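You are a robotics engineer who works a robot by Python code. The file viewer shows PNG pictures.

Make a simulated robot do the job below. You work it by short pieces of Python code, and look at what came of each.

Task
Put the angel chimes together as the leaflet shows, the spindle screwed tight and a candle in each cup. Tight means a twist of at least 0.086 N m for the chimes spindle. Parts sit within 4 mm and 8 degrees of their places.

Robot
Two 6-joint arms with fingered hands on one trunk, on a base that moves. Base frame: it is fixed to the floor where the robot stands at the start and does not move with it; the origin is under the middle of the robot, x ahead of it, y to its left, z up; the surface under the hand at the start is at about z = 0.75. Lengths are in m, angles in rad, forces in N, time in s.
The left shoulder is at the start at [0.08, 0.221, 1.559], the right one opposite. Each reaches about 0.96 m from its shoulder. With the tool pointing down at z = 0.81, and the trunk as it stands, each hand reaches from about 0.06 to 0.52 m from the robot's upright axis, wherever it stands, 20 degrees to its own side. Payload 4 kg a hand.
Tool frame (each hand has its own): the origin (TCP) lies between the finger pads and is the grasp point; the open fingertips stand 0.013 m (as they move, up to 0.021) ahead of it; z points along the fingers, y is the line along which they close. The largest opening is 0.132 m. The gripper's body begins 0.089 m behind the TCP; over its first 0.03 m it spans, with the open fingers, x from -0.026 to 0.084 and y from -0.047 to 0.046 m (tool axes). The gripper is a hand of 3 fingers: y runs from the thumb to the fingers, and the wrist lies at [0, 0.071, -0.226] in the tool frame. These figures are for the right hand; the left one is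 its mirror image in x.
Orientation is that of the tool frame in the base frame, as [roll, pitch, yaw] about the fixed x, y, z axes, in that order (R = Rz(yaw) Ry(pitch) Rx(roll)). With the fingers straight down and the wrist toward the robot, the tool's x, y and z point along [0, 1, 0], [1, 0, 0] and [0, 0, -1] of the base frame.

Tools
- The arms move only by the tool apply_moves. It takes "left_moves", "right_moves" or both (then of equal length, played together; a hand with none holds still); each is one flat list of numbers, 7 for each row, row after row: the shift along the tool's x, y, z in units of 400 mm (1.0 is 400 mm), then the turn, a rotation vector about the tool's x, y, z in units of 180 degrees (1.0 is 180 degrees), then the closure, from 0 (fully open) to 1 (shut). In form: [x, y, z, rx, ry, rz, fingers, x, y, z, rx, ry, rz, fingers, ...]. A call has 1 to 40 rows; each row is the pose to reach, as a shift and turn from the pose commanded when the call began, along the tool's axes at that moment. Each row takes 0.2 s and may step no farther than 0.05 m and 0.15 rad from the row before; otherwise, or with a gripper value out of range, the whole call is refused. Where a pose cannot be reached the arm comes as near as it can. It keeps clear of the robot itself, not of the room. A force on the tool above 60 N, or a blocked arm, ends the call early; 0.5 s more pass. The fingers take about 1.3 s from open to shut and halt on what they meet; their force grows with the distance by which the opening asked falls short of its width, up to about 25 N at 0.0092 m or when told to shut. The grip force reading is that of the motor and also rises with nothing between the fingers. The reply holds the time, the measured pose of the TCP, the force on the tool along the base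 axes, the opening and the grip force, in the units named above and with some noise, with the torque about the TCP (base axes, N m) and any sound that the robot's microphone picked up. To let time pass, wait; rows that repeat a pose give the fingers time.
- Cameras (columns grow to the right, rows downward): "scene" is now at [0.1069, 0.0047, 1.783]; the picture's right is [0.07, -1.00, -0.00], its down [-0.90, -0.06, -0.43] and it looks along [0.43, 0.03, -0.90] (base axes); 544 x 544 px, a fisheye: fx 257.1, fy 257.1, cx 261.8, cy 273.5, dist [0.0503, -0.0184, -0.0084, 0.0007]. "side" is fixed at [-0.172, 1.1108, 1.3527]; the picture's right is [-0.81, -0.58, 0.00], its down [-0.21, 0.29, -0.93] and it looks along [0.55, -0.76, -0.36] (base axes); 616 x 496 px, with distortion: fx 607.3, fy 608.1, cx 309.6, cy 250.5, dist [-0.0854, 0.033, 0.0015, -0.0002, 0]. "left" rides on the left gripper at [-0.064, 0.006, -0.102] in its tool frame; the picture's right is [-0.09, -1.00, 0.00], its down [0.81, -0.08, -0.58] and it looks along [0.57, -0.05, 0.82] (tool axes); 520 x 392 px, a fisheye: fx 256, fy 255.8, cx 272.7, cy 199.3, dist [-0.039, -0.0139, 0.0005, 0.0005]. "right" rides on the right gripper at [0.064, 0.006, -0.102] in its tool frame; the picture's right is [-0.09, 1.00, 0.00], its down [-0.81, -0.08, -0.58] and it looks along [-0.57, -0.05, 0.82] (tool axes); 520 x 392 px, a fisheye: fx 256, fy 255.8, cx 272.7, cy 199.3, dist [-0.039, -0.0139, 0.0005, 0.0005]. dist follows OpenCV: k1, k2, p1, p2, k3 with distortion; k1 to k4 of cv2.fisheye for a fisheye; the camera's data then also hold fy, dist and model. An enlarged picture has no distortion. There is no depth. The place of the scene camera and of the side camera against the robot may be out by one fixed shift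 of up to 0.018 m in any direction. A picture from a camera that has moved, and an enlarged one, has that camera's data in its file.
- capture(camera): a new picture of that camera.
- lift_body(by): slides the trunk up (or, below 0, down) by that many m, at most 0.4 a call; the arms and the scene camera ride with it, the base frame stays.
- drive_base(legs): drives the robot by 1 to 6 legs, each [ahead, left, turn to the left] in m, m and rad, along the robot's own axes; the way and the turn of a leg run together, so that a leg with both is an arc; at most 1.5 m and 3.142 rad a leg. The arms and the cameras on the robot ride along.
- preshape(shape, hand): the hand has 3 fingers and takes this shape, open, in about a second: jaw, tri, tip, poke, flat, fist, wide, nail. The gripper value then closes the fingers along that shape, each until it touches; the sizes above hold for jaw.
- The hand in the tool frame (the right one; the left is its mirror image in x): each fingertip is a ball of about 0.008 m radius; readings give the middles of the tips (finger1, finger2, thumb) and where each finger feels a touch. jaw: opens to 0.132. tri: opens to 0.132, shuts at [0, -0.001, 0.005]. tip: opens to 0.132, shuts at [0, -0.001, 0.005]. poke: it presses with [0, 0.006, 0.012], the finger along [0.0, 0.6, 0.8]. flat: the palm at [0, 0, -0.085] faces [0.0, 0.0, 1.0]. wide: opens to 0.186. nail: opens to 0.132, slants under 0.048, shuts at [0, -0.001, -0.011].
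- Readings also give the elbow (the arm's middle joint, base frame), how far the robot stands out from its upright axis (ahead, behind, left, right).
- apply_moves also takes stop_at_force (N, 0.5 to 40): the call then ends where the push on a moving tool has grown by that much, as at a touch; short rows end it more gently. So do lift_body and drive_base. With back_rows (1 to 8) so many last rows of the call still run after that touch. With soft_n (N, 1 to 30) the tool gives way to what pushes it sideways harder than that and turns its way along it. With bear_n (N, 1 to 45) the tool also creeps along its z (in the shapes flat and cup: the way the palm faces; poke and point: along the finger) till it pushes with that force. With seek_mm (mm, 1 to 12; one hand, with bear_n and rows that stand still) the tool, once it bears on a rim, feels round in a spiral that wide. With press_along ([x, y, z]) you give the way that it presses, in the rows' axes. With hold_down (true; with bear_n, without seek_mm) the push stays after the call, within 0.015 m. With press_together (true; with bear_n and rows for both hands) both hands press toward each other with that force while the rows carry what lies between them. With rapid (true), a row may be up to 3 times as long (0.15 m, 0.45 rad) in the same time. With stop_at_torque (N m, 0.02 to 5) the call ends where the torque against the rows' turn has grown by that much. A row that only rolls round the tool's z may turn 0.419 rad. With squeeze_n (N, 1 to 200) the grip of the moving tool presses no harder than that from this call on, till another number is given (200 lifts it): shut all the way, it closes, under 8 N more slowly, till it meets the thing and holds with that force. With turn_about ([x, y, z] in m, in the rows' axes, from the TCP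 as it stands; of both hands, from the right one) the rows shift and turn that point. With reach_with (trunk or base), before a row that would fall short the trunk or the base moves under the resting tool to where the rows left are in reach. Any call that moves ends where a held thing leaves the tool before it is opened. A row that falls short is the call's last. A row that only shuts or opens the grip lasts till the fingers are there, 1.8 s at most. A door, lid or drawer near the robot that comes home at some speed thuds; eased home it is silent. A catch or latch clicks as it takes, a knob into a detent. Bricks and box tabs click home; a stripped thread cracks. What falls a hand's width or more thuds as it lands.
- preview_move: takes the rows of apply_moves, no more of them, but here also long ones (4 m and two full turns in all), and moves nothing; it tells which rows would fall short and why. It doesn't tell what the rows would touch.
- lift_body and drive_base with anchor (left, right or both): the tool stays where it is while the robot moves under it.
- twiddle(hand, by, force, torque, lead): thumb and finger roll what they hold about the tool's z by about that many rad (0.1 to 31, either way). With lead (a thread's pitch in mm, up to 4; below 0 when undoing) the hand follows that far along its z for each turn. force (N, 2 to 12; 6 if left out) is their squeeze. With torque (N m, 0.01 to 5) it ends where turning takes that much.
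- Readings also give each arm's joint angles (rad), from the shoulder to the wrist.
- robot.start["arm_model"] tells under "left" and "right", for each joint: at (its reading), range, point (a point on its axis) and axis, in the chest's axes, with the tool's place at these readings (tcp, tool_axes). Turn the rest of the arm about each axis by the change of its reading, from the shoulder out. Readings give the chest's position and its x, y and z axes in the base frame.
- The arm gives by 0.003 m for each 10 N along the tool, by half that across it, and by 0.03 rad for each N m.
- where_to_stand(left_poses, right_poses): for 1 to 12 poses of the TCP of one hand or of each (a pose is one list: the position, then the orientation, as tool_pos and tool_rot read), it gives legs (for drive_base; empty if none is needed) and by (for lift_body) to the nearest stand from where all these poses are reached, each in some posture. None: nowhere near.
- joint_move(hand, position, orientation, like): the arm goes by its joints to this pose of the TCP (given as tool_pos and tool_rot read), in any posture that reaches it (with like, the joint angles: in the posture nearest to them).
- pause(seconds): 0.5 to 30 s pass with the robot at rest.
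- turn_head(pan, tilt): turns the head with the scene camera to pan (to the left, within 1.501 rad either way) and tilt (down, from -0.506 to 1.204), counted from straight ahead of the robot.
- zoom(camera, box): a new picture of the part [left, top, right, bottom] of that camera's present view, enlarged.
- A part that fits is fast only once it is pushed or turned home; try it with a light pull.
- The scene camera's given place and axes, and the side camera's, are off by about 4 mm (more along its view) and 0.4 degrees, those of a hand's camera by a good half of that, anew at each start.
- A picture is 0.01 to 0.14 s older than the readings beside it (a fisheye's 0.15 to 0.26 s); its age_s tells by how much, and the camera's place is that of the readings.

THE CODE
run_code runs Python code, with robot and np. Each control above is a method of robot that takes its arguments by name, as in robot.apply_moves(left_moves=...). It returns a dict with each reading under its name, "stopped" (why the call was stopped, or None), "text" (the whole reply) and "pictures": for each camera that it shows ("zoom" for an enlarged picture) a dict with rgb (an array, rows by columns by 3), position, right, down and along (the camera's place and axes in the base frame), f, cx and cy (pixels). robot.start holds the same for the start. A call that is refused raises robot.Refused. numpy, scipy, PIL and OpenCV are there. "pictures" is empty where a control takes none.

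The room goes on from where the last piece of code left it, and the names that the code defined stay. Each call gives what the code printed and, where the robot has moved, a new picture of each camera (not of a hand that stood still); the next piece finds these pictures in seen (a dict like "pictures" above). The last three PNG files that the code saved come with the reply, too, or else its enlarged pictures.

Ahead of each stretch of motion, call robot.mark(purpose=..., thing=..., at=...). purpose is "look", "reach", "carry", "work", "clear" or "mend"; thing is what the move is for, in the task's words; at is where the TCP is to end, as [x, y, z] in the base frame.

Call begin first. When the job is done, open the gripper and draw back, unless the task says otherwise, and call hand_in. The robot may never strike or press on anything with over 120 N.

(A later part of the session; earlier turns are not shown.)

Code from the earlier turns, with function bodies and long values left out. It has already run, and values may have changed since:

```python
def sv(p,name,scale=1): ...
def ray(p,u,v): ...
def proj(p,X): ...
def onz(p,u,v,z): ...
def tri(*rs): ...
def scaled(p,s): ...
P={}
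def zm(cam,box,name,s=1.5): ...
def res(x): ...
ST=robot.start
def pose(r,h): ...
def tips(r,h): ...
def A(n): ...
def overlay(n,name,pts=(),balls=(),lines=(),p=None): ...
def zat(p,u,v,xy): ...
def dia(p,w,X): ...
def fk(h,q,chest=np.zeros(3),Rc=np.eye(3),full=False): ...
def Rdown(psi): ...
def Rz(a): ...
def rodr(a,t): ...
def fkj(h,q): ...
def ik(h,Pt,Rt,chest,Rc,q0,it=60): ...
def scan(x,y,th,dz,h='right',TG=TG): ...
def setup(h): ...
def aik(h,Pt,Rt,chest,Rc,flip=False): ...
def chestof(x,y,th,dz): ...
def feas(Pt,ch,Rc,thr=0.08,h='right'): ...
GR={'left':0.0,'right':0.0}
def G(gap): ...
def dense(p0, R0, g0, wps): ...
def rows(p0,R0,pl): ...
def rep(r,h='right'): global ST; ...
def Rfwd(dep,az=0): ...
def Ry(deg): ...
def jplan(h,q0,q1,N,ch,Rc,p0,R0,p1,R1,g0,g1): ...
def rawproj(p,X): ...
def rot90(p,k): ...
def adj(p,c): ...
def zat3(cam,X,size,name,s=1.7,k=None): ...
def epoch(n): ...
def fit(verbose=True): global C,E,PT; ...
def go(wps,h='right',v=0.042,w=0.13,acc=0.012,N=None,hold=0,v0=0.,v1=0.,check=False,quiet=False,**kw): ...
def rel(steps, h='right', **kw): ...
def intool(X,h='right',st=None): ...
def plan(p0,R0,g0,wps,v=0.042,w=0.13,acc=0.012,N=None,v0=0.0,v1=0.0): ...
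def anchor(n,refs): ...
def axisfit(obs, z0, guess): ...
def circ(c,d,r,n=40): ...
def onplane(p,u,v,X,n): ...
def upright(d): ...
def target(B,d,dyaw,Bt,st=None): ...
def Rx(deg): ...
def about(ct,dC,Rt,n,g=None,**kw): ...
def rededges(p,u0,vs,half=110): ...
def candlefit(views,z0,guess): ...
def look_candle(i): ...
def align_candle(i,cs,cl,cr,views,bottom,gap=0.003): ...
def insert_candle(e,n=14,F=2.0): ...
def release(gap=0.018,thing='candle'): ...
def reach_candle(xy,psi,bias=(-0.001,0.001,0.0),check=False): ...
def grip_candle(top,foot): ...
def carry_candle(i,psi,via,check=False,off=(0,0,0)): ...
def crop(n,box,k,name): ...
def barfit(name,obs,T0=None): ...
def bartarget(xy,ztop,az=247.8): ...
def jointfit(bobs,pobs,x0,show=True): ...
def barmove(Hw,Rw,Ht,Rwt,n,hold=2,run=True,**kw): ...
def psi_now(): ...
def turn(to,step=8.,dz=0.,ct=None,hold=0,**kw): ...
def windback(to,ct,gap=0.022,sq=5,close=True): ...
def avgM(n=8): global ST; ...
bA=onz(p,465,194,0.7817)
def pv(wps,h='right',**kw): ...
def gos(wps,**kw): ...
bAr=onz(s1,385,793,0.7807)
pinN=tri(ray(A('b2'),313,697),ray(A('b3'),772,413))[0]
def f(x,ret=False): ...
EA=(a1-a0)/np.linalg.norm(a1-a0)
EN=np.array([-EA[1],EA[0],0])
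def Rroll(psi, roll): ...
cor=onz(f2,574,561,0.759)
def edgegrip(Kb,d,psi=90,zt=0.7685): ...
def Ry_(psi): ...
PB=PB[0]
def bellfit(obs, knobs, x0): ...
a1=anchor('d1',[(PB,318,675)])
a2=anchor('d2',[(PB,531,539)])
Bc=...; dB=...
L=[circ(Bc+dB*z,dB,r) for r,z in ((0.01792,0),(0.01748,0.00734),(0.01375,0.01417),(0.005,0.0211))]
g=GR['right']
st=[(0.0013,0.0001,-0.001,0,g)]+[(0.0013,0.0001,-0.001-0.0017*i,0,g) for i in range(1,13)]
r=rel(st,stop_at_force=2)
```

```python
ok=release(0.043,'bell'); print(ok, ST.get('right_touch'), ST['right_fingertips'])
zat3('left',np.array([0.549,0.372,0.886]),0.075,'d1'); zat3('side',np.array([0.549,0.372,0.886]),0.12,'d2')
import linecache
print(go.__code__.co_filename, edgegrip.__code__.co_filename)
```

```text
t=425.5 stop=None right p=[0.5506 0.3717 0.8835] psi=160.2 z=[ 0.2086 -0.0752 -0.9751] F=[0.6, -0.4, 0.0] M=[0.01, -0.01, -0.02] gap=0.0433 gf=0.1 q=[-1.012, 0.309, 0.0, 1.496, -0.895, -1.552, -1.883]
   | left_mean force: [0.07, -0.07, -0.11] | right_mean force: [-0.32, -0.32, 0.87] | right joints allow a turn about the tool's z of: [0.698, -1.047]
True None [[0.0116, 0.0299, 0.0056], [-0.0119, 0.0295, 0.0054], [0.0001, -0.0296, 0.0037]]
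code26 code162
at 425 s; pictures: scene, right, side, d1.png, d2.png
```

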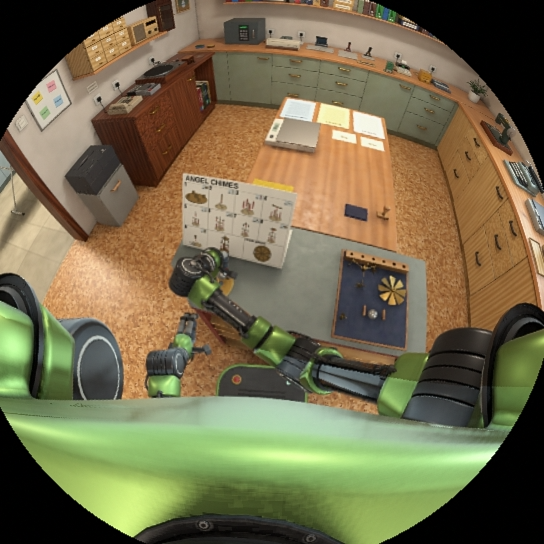

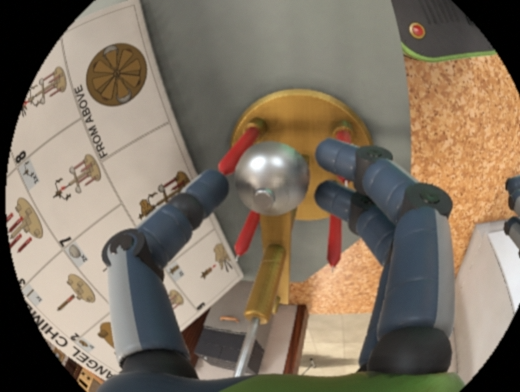

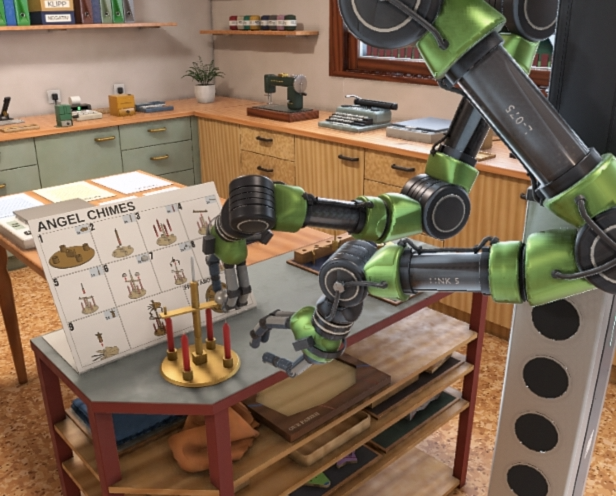

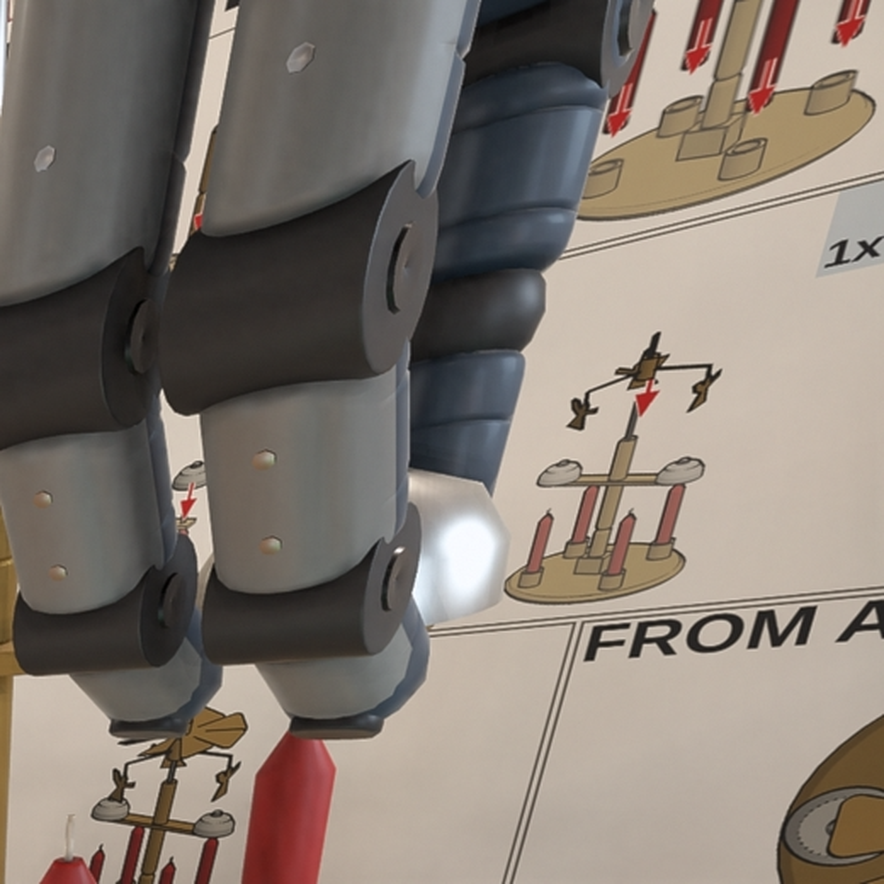

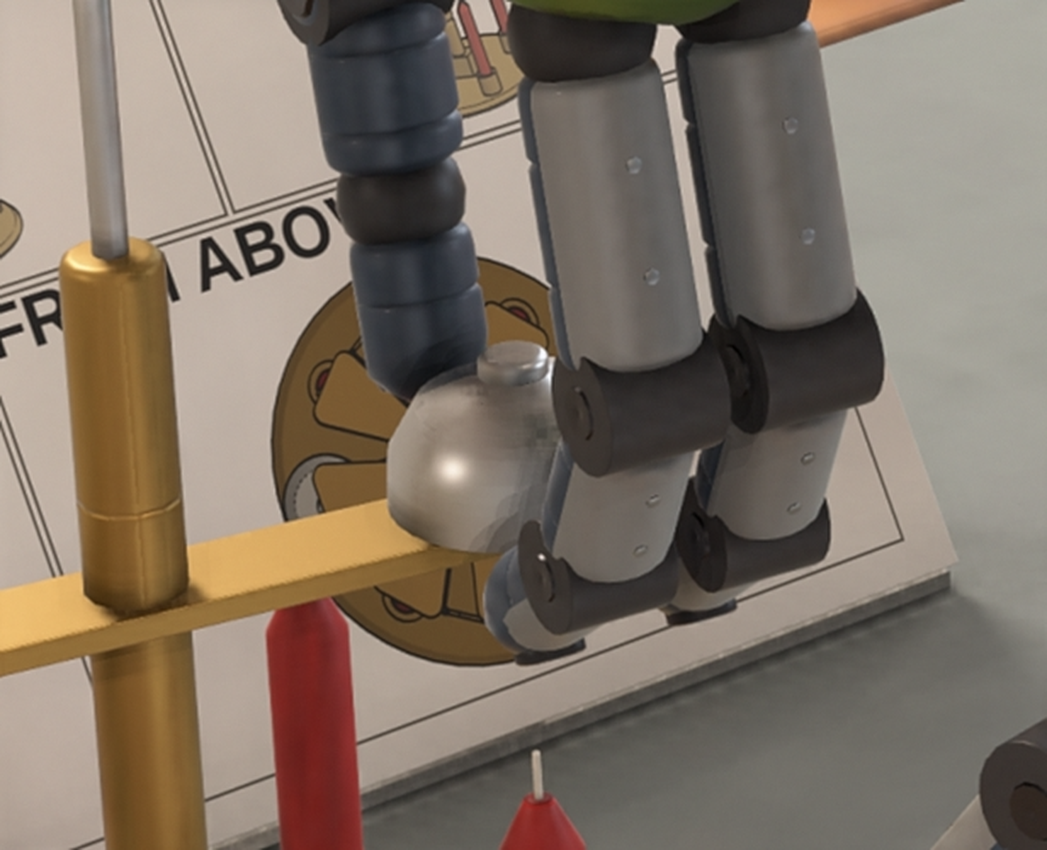

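```python
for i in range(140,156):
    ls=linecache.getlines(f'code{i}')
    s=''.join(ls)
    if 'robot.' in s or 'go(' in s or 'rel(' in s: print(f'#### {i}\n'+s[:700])
zat3('scene',[0.50,-0.16,0.77],0.36,'f1'); zat3('scene',[0.48,-0.175,0.77],0.16,'f2');
```

```text
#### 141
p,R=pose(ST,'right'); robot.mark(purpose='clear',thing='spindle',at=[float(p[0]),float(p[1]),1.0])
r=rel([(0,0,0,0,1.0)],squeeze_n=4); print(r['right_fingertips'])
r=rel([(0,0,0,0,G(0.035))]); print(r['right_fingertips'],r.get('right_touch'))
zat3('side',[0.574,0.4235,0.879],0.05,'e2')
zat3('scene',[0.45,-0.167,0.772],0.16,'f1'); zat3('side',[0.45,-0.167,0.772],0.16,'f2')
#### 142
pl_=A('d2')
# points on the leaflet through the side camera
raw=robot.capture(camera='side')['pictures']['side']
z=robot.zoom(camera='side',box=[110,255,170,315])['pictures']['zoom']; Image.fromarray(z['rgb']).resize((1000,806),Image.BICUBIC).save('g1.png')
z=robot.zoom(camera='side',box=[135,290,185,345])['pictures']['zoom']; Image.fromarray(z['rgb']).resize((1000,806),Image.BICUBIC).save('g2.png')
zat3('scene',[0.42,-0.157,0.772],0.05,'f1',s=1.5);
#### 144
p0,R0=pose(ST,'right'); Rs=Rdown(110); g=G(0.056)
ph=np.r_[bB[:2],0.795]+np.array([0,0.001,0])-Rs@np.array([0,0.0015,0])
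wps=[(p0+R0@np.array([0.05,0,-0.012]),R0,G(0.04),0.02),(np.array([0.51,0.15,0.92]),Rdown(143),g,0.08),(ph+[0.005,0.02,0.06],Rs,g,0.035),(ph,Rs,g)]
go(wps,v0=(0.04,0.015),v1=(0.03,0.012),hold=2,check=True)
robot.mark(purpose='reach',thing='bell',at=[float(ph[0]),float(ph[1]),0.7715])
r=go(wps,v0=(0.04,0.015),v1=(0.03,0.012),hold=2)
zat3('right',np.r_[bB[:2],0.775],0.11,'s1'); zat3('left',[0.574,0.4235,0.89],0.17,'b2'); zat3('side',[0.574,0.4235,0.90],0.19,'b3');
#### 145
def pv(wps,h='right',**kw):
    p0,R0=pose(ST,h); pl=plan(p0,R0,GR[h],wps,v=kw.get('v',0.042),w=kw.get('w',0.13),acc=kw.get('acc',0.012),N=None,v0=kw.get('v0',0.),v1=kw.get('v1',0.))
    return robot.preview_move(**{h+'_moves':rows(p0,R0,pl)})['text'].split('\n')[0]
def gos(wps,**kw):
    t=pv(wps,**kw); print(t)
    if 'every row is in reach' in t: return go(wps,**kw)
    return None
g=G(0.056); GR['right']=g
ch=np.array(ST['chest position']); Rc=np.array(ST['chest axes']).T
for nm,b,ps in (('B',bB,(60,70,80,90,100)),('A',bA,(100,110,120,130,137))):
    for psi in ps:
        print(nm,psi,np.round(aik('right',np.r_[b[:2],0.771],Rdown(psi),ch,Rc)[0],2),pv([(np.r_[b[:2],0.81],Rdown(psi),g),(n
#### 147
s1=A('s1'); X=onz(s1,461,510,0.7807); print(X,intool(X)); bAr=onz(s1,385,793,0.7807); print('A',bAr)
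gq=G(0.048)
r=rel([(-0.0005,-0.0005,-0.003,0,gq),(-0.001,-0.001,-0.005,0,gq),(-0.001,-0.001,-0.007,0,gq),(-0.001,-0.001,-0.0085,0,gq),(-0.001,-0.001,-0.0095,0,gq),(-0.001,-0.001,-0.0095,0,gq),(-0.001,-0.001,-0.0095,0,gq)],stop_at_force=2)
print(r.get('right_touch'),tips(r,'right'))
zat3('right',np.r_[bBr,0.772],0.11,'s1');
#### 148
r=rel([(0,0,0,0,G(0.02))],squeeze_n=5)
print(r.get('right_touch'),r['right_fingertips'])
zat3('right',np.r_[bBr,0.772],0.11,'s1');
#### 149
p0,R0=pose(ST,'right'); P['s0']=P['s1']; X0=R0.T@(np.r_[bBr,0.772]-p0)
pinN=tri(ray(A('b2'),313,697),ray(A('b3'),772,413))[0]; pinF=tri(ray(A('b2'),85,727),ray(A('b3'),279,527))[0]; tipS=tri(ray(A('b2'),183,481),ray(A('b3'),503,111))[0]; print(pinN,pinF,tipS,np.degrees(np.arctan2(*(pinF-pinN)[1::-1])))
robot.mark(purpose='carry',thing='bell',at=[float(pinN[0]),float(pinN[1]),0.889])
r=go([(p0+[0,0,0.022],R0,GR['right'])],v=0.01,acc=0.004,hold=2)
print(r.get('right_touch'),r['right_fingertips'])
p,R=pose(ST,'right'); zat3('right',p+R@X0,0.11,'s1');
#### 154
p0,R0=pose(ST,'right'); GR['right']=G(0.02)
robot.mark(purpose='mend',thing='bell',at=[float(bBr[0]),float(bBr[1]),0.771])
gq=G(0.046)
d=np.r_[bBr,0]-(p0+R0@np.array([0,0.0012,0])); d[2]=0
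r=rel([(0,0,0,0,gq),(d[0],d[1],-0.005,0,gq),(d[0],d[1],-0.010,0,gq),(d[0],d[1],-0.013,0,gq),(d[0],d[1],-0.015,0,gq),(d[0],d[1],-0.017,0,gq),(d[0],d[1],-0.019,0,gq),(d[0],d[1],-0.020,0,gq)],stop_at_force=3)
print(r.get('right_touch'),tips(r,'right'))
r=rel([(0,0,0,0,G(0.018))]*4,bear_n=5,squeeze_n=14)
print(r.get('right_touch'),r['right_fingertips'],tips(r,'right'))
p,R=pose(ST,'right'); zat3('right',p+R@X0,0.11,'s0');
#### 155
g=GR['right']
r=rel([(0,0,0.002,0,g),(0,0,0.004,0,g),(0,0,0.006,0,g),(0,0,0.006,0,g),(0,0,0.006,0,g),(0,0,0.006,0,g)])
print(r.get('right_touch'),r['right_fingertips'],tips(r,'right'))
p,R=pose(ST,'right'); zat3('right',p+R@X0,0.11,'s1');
at 425 s; pictures: f1.png, f2.png
```

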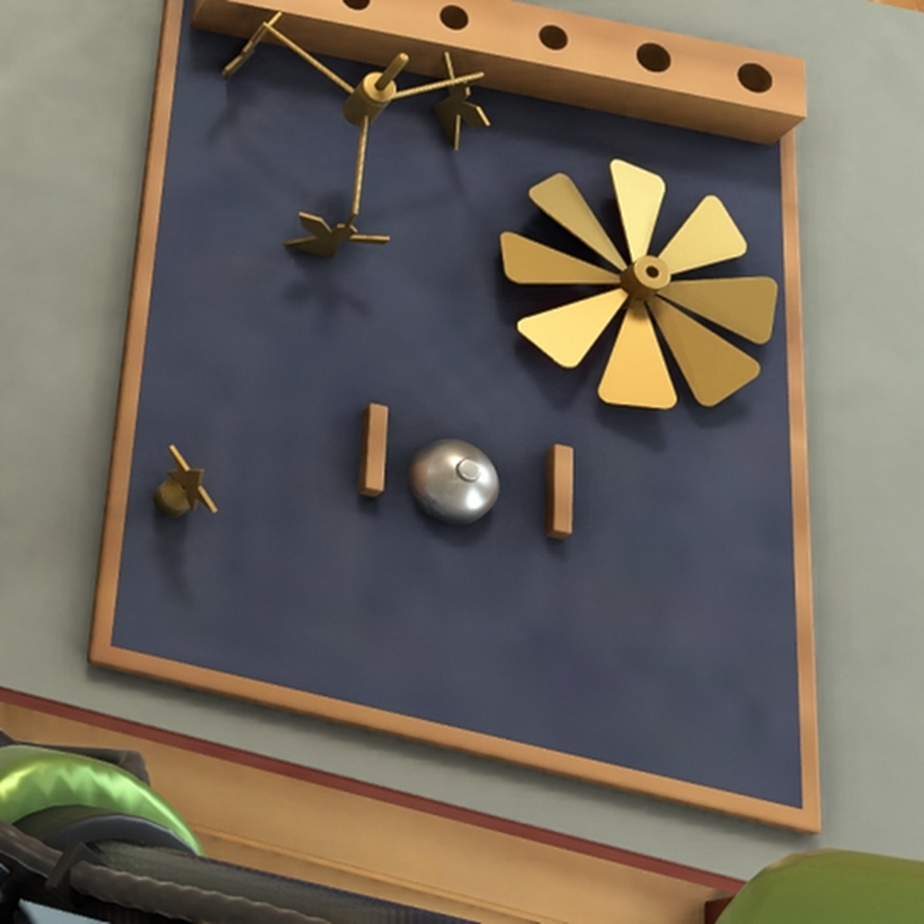

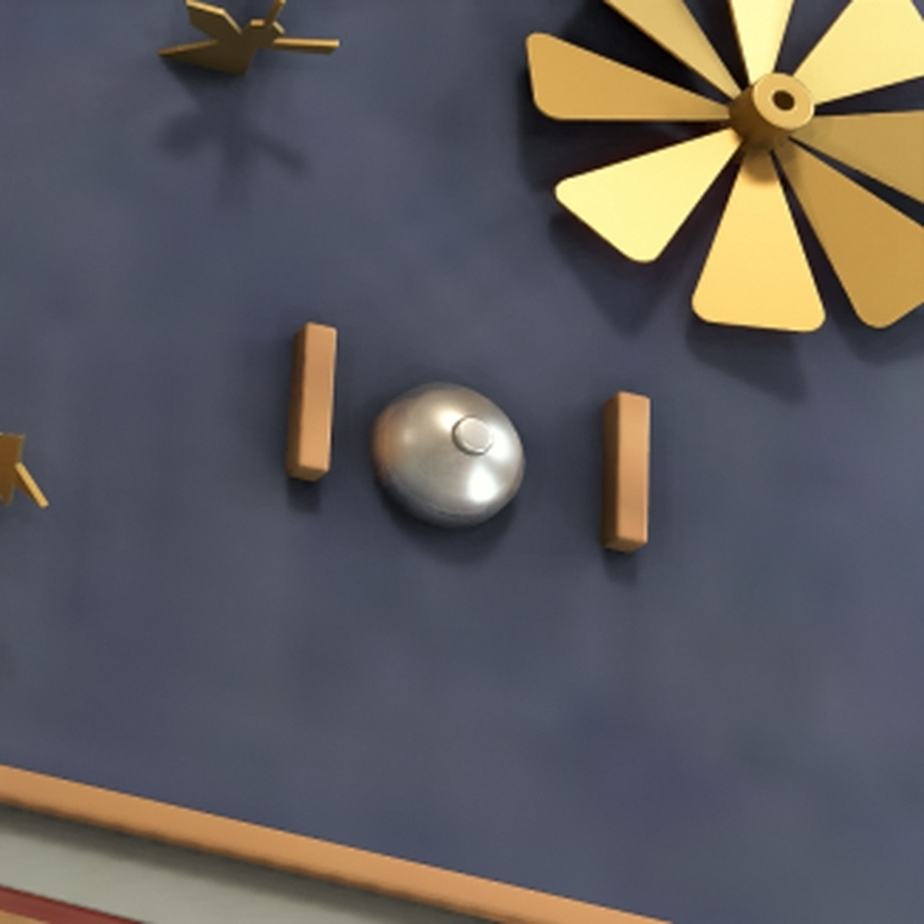

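```python
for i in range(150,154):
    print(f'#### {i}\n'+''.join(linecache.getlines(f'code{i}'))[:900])
print(cor,EA,EN,bAr,bA)
f2=A('f2'); print('knob',onz(f2,472,434,0.7807+0.002),'blocks',[np.round(onz(f2,u,v,0.769),4) for u,v in((306,323),(337,326),(329,470),(299,466),(619,393),(650,396),(647,541),(616,537))])
Cf=cor-EN*0.15+EA*0.0085
print(Cf, robot.preview_move(right_moves=rows(*pose(ST,'right'),[(np.array([0.50,0.1,0.9]),Rroll(160,5),0.7),(np.r_[Cf[:2],0.7685],Rroll(170,13),0.7)]))['text'][:600])
```

```text
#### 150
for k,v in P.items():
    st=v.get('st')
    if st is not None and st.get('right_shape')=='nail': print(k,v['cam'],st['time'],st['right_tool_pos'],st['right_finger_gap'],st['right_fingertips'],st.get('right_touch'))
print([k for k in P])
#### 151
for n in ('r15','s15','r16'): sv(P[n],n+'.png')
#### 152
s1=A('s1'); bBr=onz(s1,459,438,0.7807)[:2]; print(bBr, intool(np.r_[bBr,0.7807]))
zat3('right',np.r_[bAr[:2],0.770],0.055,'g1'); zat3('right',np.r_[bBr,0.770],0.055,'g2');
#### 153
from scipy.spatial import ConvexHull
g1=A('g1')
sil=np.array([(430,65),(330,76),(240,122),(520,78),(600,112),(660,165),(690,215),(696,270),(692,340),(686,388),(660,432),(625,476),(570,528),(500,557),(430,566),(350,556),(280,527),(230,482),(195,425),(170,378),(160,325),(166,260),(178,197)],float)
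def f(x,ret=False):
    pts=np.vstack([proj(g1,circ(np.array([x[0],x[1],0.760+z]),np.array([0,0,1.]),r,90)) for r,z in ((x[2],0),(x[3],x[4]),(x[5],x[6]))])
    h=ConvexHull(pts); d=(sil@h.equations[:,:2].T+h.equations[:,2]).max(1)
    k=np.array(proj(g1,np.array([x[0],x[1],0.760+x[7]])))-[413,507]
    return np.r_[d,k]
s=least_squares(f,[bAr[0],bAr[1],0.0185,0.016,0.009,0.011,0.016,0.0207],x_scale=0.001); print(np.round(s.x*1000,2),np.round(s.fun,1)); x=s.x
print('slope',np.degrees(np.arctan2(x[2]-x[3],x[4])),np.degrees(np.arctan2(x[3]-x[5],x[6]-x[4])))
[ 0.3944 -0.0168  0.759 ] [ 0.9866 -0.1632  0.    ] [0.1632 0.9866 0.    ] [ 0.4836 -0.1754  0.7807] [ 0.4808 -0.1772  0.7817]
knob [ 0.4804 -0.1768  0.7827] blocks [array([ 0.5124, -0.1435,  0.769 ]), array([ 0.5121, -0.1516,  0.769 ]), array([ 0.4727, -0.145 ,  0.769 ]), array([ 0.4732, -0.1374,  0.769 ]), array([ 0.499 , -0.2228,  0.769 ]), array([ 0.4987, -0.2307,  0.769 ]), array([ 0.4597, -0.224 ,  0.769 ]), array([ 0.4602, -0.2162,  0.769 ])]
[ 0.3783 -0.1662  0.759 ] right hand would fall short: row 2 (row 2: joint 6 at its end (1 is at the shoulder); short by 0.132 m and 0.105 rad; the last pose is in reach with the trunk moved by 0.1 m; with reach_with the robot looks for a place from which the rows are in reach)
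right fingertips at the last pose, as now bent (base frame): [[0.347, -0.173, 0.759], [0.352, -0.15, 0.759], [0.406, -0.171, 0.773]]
at 425 s; pictures: scene, side
```

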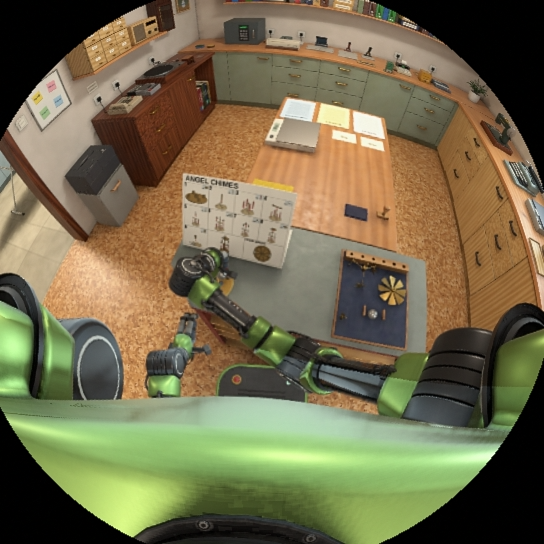

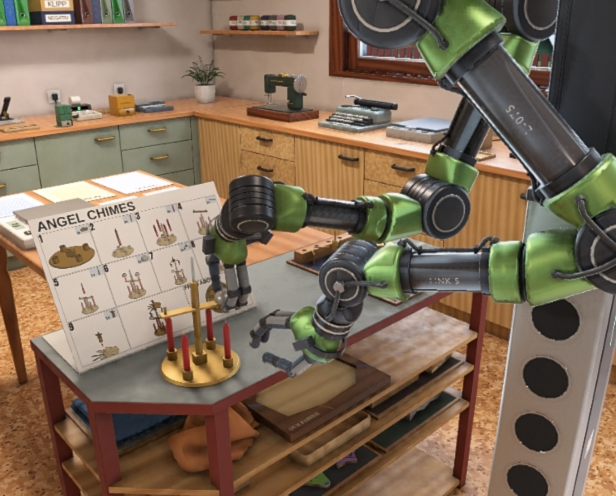

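```python
p0,R0=pose(ST,'right'); Cb=cor+EA*0.019-EN*0.010
def chain(psi):
    Rs=Rdown(psi); ph=np.r_[bAr[:2],0.797]-Rs@np.array([-0.002,0.0015,0])
    w1=[(p0+[-0.002,0,0.035],R0,G(0.046),0.012),(np.array([0.525,0.24,0.925]),Rroll(155,8),G(0.046),0.06),(ph+[0.003,0.03,0.06],Rs,G(0.046),0.04),(ph,Rs,G(0.046))]
    w2=[(ph-[0,0,0.023],Rs,0.7),(np.array([0.452,-0.171,0.774]),Rdown(min(psi,125)),0.7,0.01),(np.array([0.428,-0.155,0.774]),Rdown(98),0.7,0.015),(np.array([0.417,-0.12,0.774]),Rdown(90),0.7,0.015),(np.r_[Cb[:2],0.774],Rdown(90),0.7)]
    return w1,w2
for psi in (137,142,147,152):
    w1,w2=chain(psi); print(psi,pv(w1)[:200],'|',pv(w1+w2,acc=0.03)[:250])
```

```text
137 every row is in reach | every row is in reach
142 every row is in reach | every row is in reach
147 right hand would fall short: row 19 (row 19: joint 6 at its end (1 is at the shoulder); short by 0.008 m and 0.017 rad; the last pose is in reach with the trunk moved by 0.1 m; with reach_with the rob | right hand would fall short: row 16 (row 16: joint 6 at its end (1 is at the shoulder); short by 0.011 m and 0.0 rad; another posture of the arm reaches the last pose; with reach_with the robot looks for a place from which the rows are in reach)
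152 right hand would fall short: row 16, 17, 18, 19 (row 16: joint 6 at its end (1 is at the shoulder); short by 0.018 m and 0.0 rad; no clear posture reaches the last pose from here; it does with the bas | right hand would fall short: row 15, 16, 17 (row 15: joint 6 at its end (1 is at the shoulder); short by 0.029 m and 0.0 rad; another posture of the arm reaches the last pose; with reach_with the robot looks for a place from which the rows are in rea
at 425 s; pictures: scene, side
```

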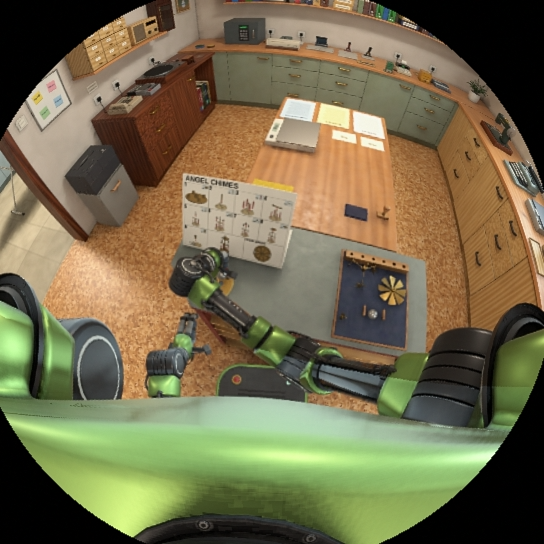

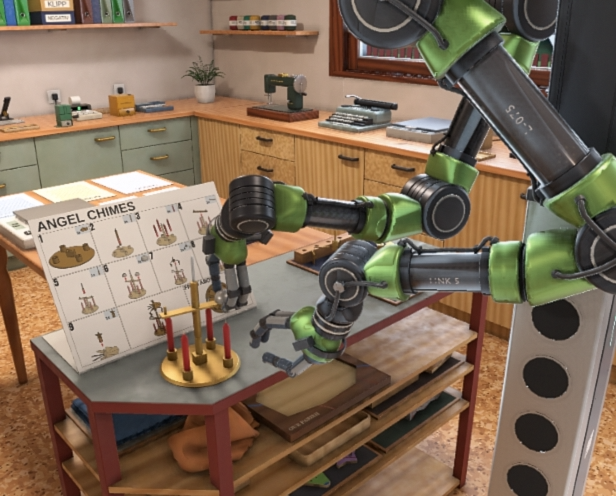

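```python
w1,w2=chain(141)
robot.mark(purpose='reach',thing='bell',at=[float(bAr[0]),float(bAr[1]),0.774])
r=gos(w1,v0=(0.025,0.012),v1=(0.03,0.012),hold=2)
zat3('right',np.r_[bAr[:2],0.775],0.12,'s1'); zat3('left',[0.574,0.4235,0.89],0.17,'b2'); zat3('side',[0.574,0.4235,0.90],0.19,'b3');
```

```text
every row is in reach
t=430.9 stop=None right p=[ 0.4813 -0.1801  0.7989] psi=141.1 z=[-0.0056 -0.0045 -1.    ] F=[-0.1, -0.3, -0.3] M=[0.01, 0.0, 0.01] gap=0.0463 gf=0.0 q=[0.476, -0.276, 0.0, 1.97, -0.162, -1.014, -2.897]
   | left_mean force: [0.22, 0.17, 0.29] | right_mean force: [0.01, -0.17, -0.08] | right joints allow a turn about the tool's z of: [1.745, 0.0]
at 431 s; pictures: scene, right, side, s1.png, b2.png, b3.png
```

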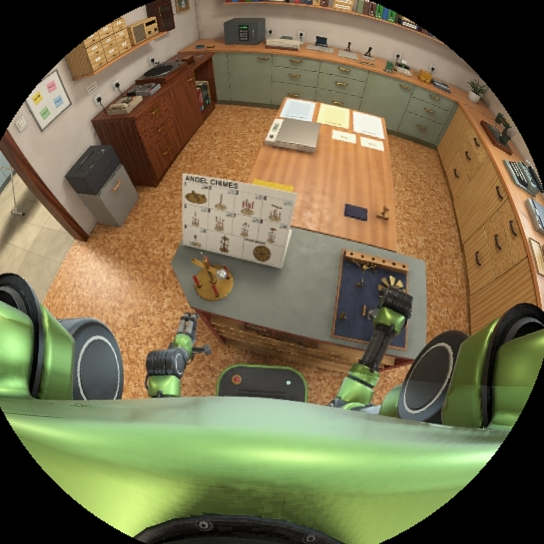

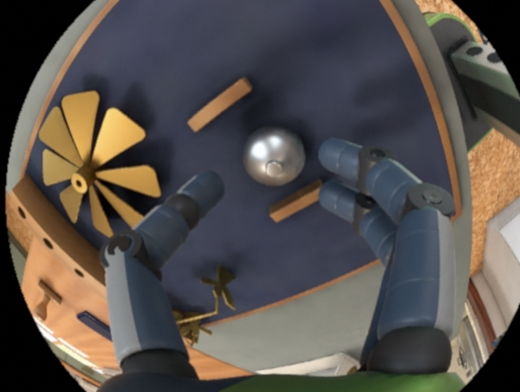

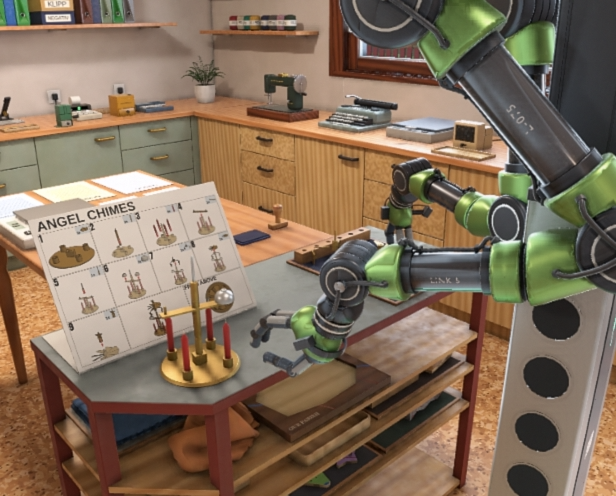

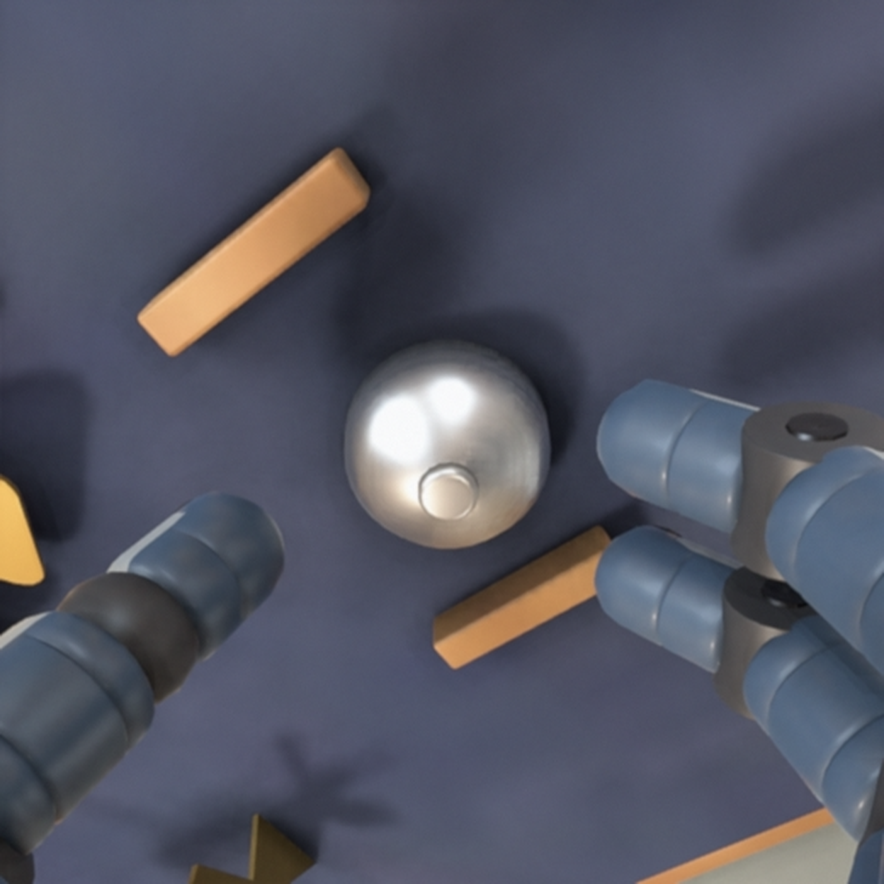

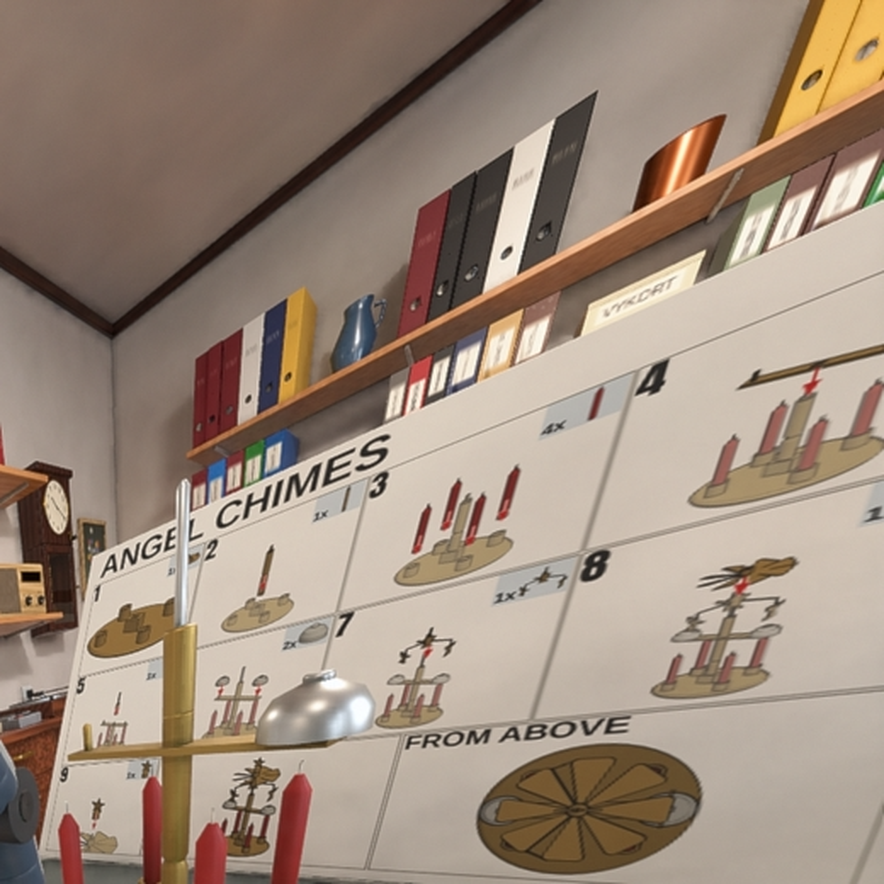

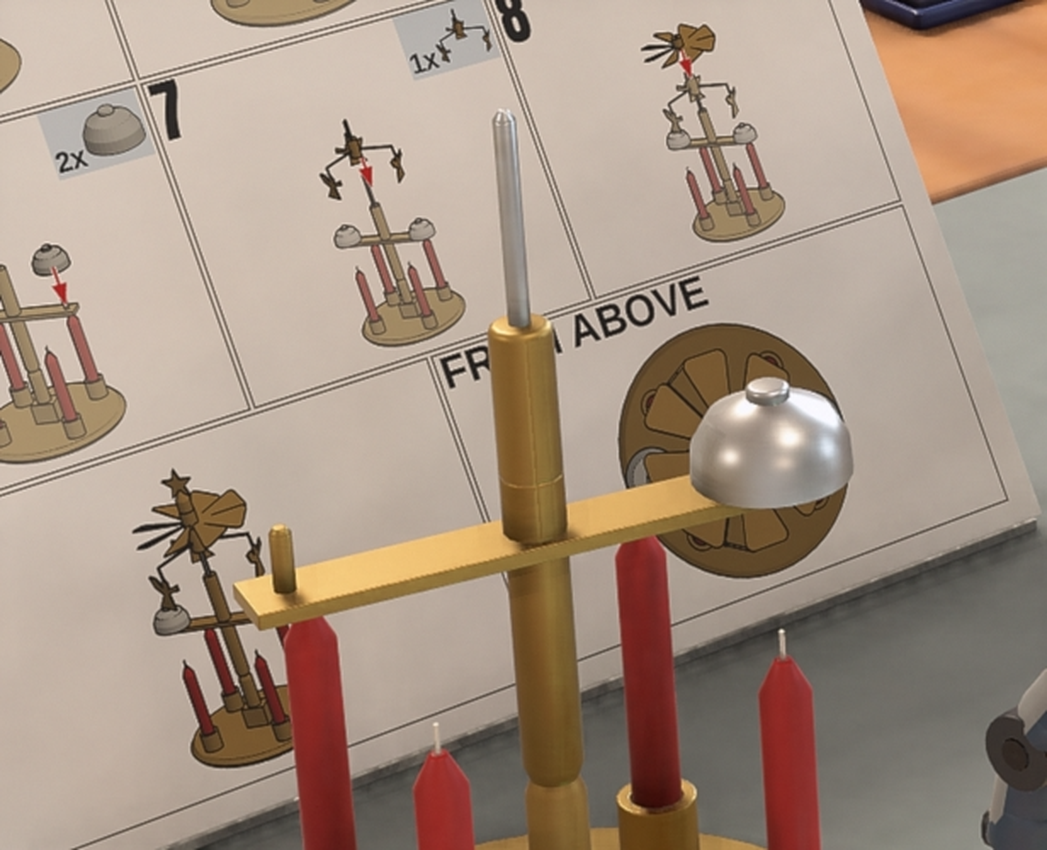

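```python
s1=A('s1'); K=onz(s1,447,494,0.7802); print('knob',K,intool(K))
blk=[onz(s1,u,v,0.767) for u,v in((610,540),(612,580),(455,669),(433,645))]; print(np.round(blk,4),[np.round(intool(b),4) for b in blk]); print('foot',onz(s1,598,527,0.759),onz(s1,434,619,0.759))
print(tips(ST,'right'))
b2=A('b2'); b3=A('b3')
print('pinF',tri(ray(b2,86,726),ray(b3,280,527)),'tip',tri(ray(b2,184,480),ray(b3,504,110)),'knobB',tri(ray(b2,319,672),ray(b3,768,384)))
```

```text
knob [ 0.4825 -0.1754  0.7802] [-0.0045  0.0019  0.0187]
[[ 0.4726 -0.1421  0.767 ]
 [ 0.4778 -0.1347  0.767 ]
 [ 0.5148 -0.1398  0.767 ]
 [ 0.5135 -0.1475  0.767 ]] [array([-0.0244,  0.0306,  0.0318]), array([-0.0334,  0.0312,  0.0317]), array([-0.0526, -0.0008,  0.0315]), array([-0.0459, -0.0047,  0.0316])]
foot [ 0.4745 -0.1412  0.759 ] [ 0.513  -0.1478  0.759 ]
[[ 0.4494 -0.1701  0.7941]
 [ 0.4646 -0.1509  0.7939]
 [ 0.5071 -0.2     0.7947]]
pinF (array([0.5951, 0.4766, 0.8894]), [np.float64(0.7), np.float64(0.7)]) tip (array([0.5728, 0.4241, 0.9747]), [np.float64(0.1), np.float64(0.1)]) knobB (array([0.5497, 0.3728, 0.8971]), [np.float64(0.4), np.float64(0.4)])
at 431 s; pictures: none, as the robot has not moved
```

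```python
gq=G(0.042)
zs=[0.005,0.010,0.015,0.019,0.022,0.024,0.024,0.024]
r=rel([(0,0.0003,-z,0,gq) for z in zs],stop_at_force=2)
print(r.get('right_touch'),tips(r,'right'))
if r['stopped'] is None and abs(pose(r,'right')[0][2]-0.7742)<0.002:
    r=rel([(0,0,0,0,G(0.02))],squeeze_n=3); print(r.get('right_touch'),r['right_fingertips'])
p,R=pose(ST,'right'); zat3('right',p+R@np.array([0,0,0.004]),0.11,'s1');
```

```text
t=432.7 stop=None right p=[ 0.4831 -0.1789  0.7728] psi=141.1 z=[-0.0056 -0.0045 -1.    ] F=[0.3, -0.9, 0.0] M=[0.03, 0.03, 0.02] gap=0.0413 gf=0.1 q=[0.476, -0.274, 0.0, 1.895, -0.171, -0.942, -2.883]
   | left_mean force: [-0.15, -0.35, 0.3] | right_mean force: [-0.01, -0.15, -0.18] | right joints allow a turn about the tool's z of: [1.745, 0.0]
None [[ 0.4533 -0.1697  0.767 ]
 [ 0.4685 -0.1513  0.7676]
 [ 0.5064 -0.1982  0.7685]]
t=434.0 stop=None right p=[ 0.483  -0.1788  0.7731] psi=141.1 z=[-0.0056 -0.0045 -1.    ] F=[0.5, 0.1, 0.5] M=[0.0, -0.02, 0.0] gap=0.0285 gf=3.2 q=[0.476, -0.274, 0.0, 1.897, -0.171, -0.944, -2.883]
   | left_mean force: [0.04, 0.26, -0.2] | right_mean force: [-0.06, 0.01, 0.56] | right_touch: [[0.0094, 0.0164, 0.0084], [-0.0086, 0.0168, 0.0081], [-0.0002, -0.0164, 0.008]] | right joints allow a turn about the tool's z of: [1.745, 0.0]
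[[0.0094, 0.0164, 0.0084], [-0.0086, 0.0168, 0.0081], [-0.0002, -0.0164, 0.008]] [[0.0122, 0.0223, 0.0054], [-0.0117, 0.0218, 0.0047], [-0.0003, -0.0221, 0.0042]]
at 434 s; pictures: scene, right, side, s1.png
```

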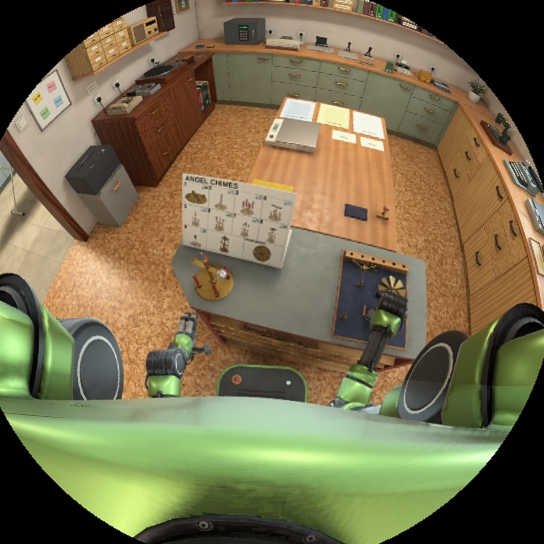

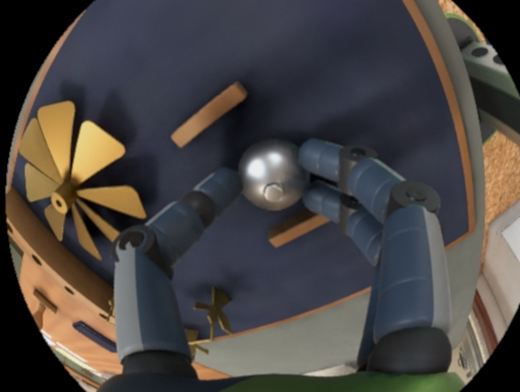

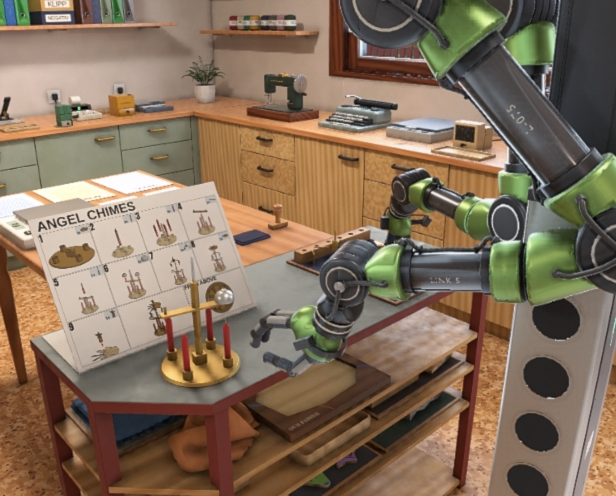

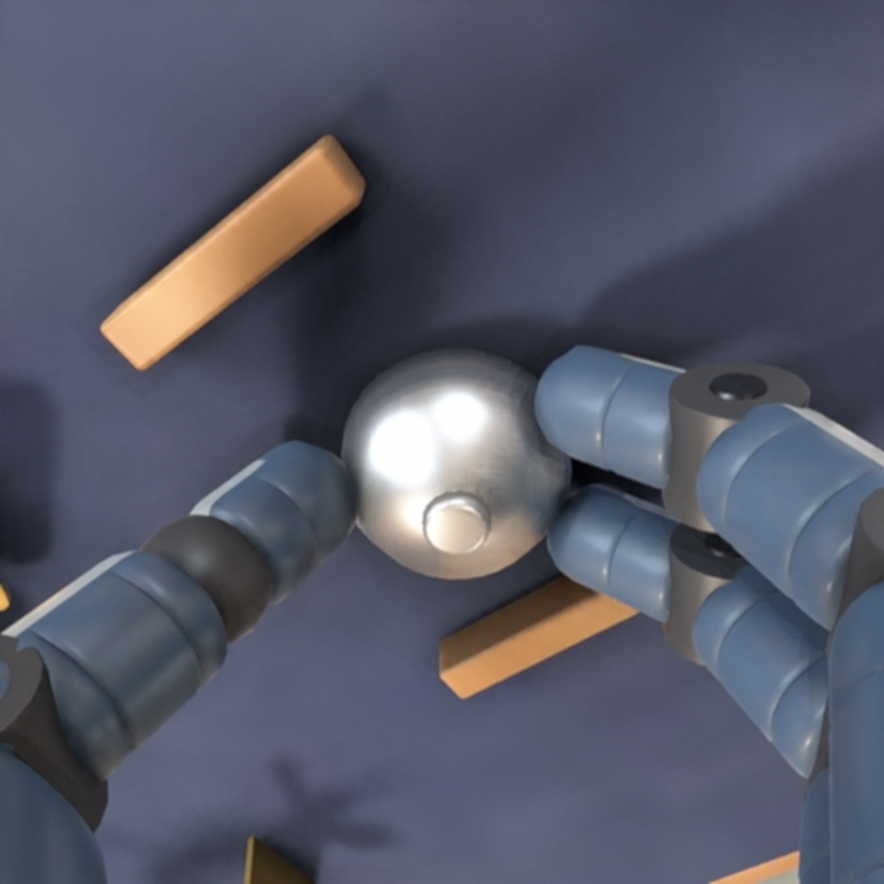

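```python
g=GR['right']; Rs=Rdown(90); pe=np.r_[Cb[:2],0.7744]-Rs@np.array([0,0.0015,0])
robot.mark(purpose='carry',thing='bell',at=[float(x) for x in pe])
wps=[(np.array([0.452,-0.174,0.7742]),Rdown(126),g,0.012),(np.array([0.426,-0.157,0.7744]),Rdown(99),g,0.015),(np.array([0.416,-0.12,0.7744]),Rs,g,0.015),(pe,Rs,g)]
r=gos(wps,v=0.016,w=0.11,acc=0.003,v1=(0.012,0.006),hold=2); print(r.get('right_touch'),r['right_fingertips'])
p,R=pose(ST,'right'); zat3('right',p+R@np.array([0,0,0.004]),0.11,'s1');
```

```text
every row is in reach
t=438.7 stop=None right p=[ 0.4105 -0.0303  0.7777] psi=89.9 z=[ 0.005   0.0006 -1.    ] F=[-0.2, -1.6, 2.4] M=[0.0, 0.0, 0.0] gap=0.0258 gf=3.4 q=[-0.195, -0.389, 0.0, 1.991, -0.691, -1.721, -1.433]
   | left_mean force: [0.21, 0.14, 0.09] | right_mean force: [0.05, -0.96, 3.52] | right_touch: [[0.0073, 0.0151, 0.0083], [-0.0089, 0.0149, 0.008], [0.0003, -0.014, 0.0067]] | right joints allow a turn about the tool's z of: [0.349, -1.396]
[[0.0073, 0.0151, 0.0083], [-0.0089, 0.0149, 0.008], [0.0003, -0.014, 0.0067]] [[0.013, 0.0185, 0.0055], [-0.0119, 0.0202, 0.0053], [-0.0003, -0.0213, 0.0027]]
at 439 s; pictures: scene, right, side, s1.png
```

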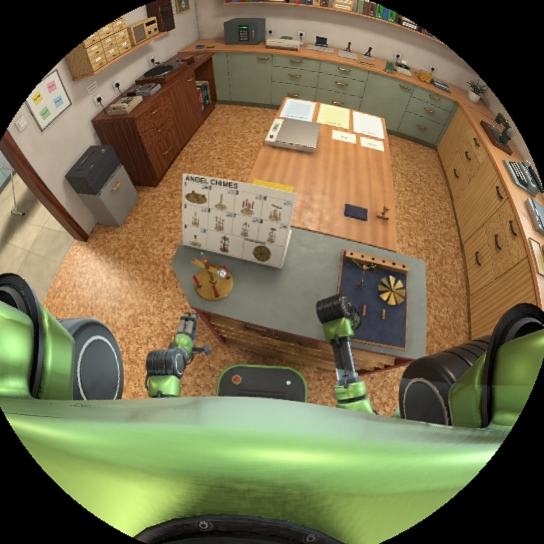

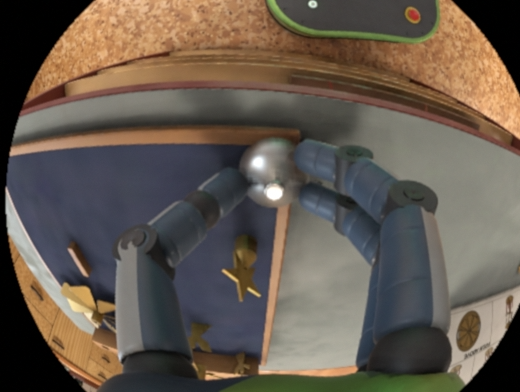

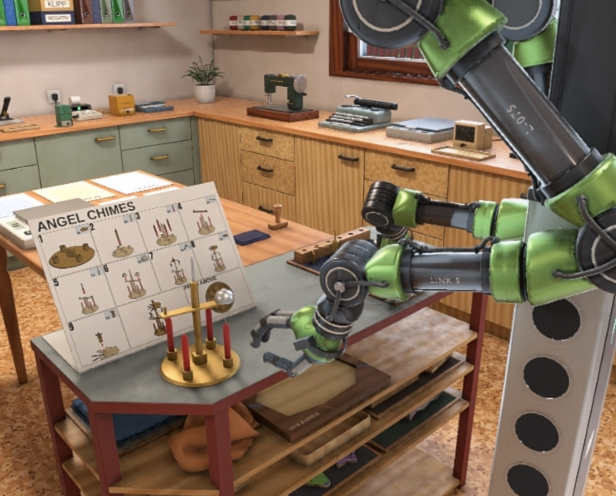

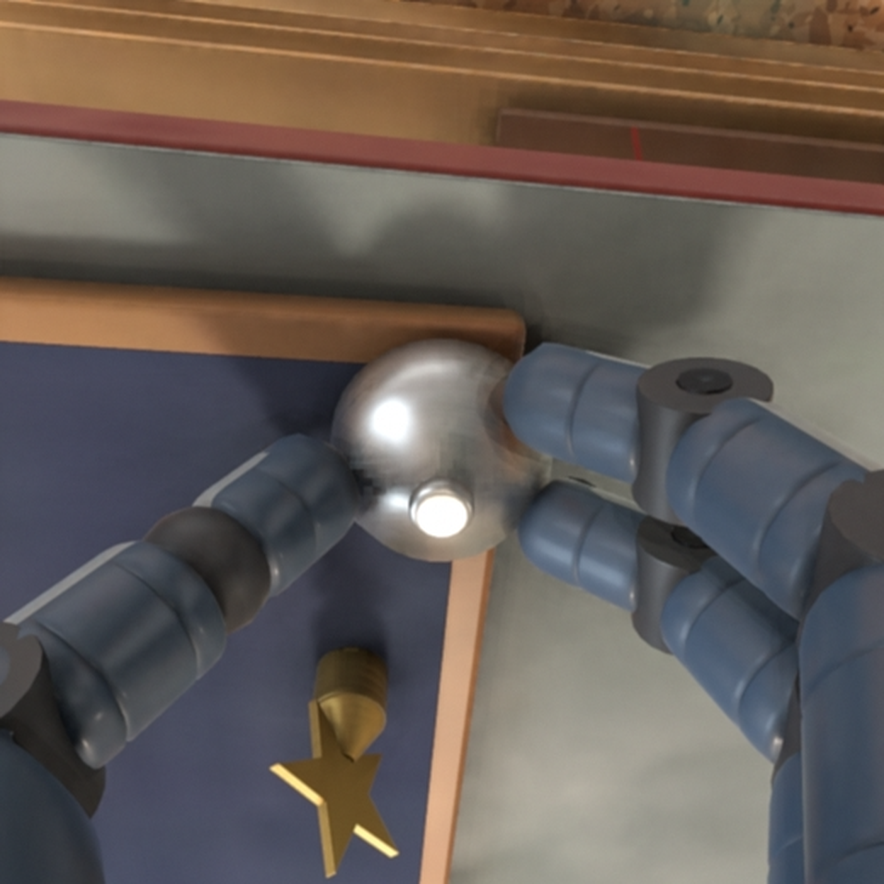

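```python
s1=A('s1'); Kb=onz(s1,441,515,0.7802); ed=[onz(s1,u,v,0.759) for u,v in((494,549),(448,884),(526,322))]; print(Kb,intool(Kb),[round(float((e-Kb)@EN),4) for e in ed])
print('star',onz(s1,351,676,0.759),onz(s1,330,876,0.803))
print(P['s0']['st']['right_tool_pos'],P['s0']['st']['right_touch'])
```

```text
[ 0.4144 -0.0306  0.7802] [-0.0039 -0.0003 -0.0025] [0.0117, 0.0117, 0.0118]
star [ 0.4679 -0.0545  0.759 ] [ 0.4705 -0.0548  0.803 ]
[0.4155, -0.0281, 0.7702] [[0.0101, 0.0162, 0.0067], [-0.009, 0.0162, 0.0063], [0.0, -0.0171, 0.0048]]
at 439 s; pictures: none, as the robot has not moved
```

```python
Kb2=Kb+np.array([-0.001,0.0005,0])
robot.mark(purpose='reach',thing='bell',at=[float(Kb2[0]),float(Kb2[1]+0.004),0.769])
r=edgegrip(Kb2,0.0112)
p,R=pose(ST,'right'); zat3('right',p+R@np.array([0,0,0.004]),0.11,'s1');
```

```text
t=441.9 stop=stopped in row 9 (right hand): the force on the tool changed by as much as was asked; the commanded pose now lies on the row's line, as far along as the tool got right p=[ 0.4138 -0.025   0.7702] psi=90.0 z=[-0.0021 -0.2178 -0.976 ] F=[0.2, -0.7, 1.5] M=[0.03, -0.01, 0.02] gap=0.0394 gf=0.1 q=[-0.396, -0.33, 0.0, 1.866, -0.869, -1.868, -1.293]
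   | right_touch: [[0.01, 0.0274, 0.0154], [-0.013, 0.0268, 0.0154], -] | right joints allow a turn about the tool's z of: [0.175, -1.571] | stopped in row 9 (right hand): the force on the tool changed by as much as was asked; the commanded pose now lies on the row's line, as far along as the tool got
[[0.01, 0.0274, 0.0154], [-0.013, 0.0268, 0.0154], None] [[ 0.4016  0.0003  0.7599]
 [ 0.4258  0.0004  0.7588]
 [ 0.4144 -0.0537  0.7724]]
at 442 s; pictures: scene, right, side, s1.png
```

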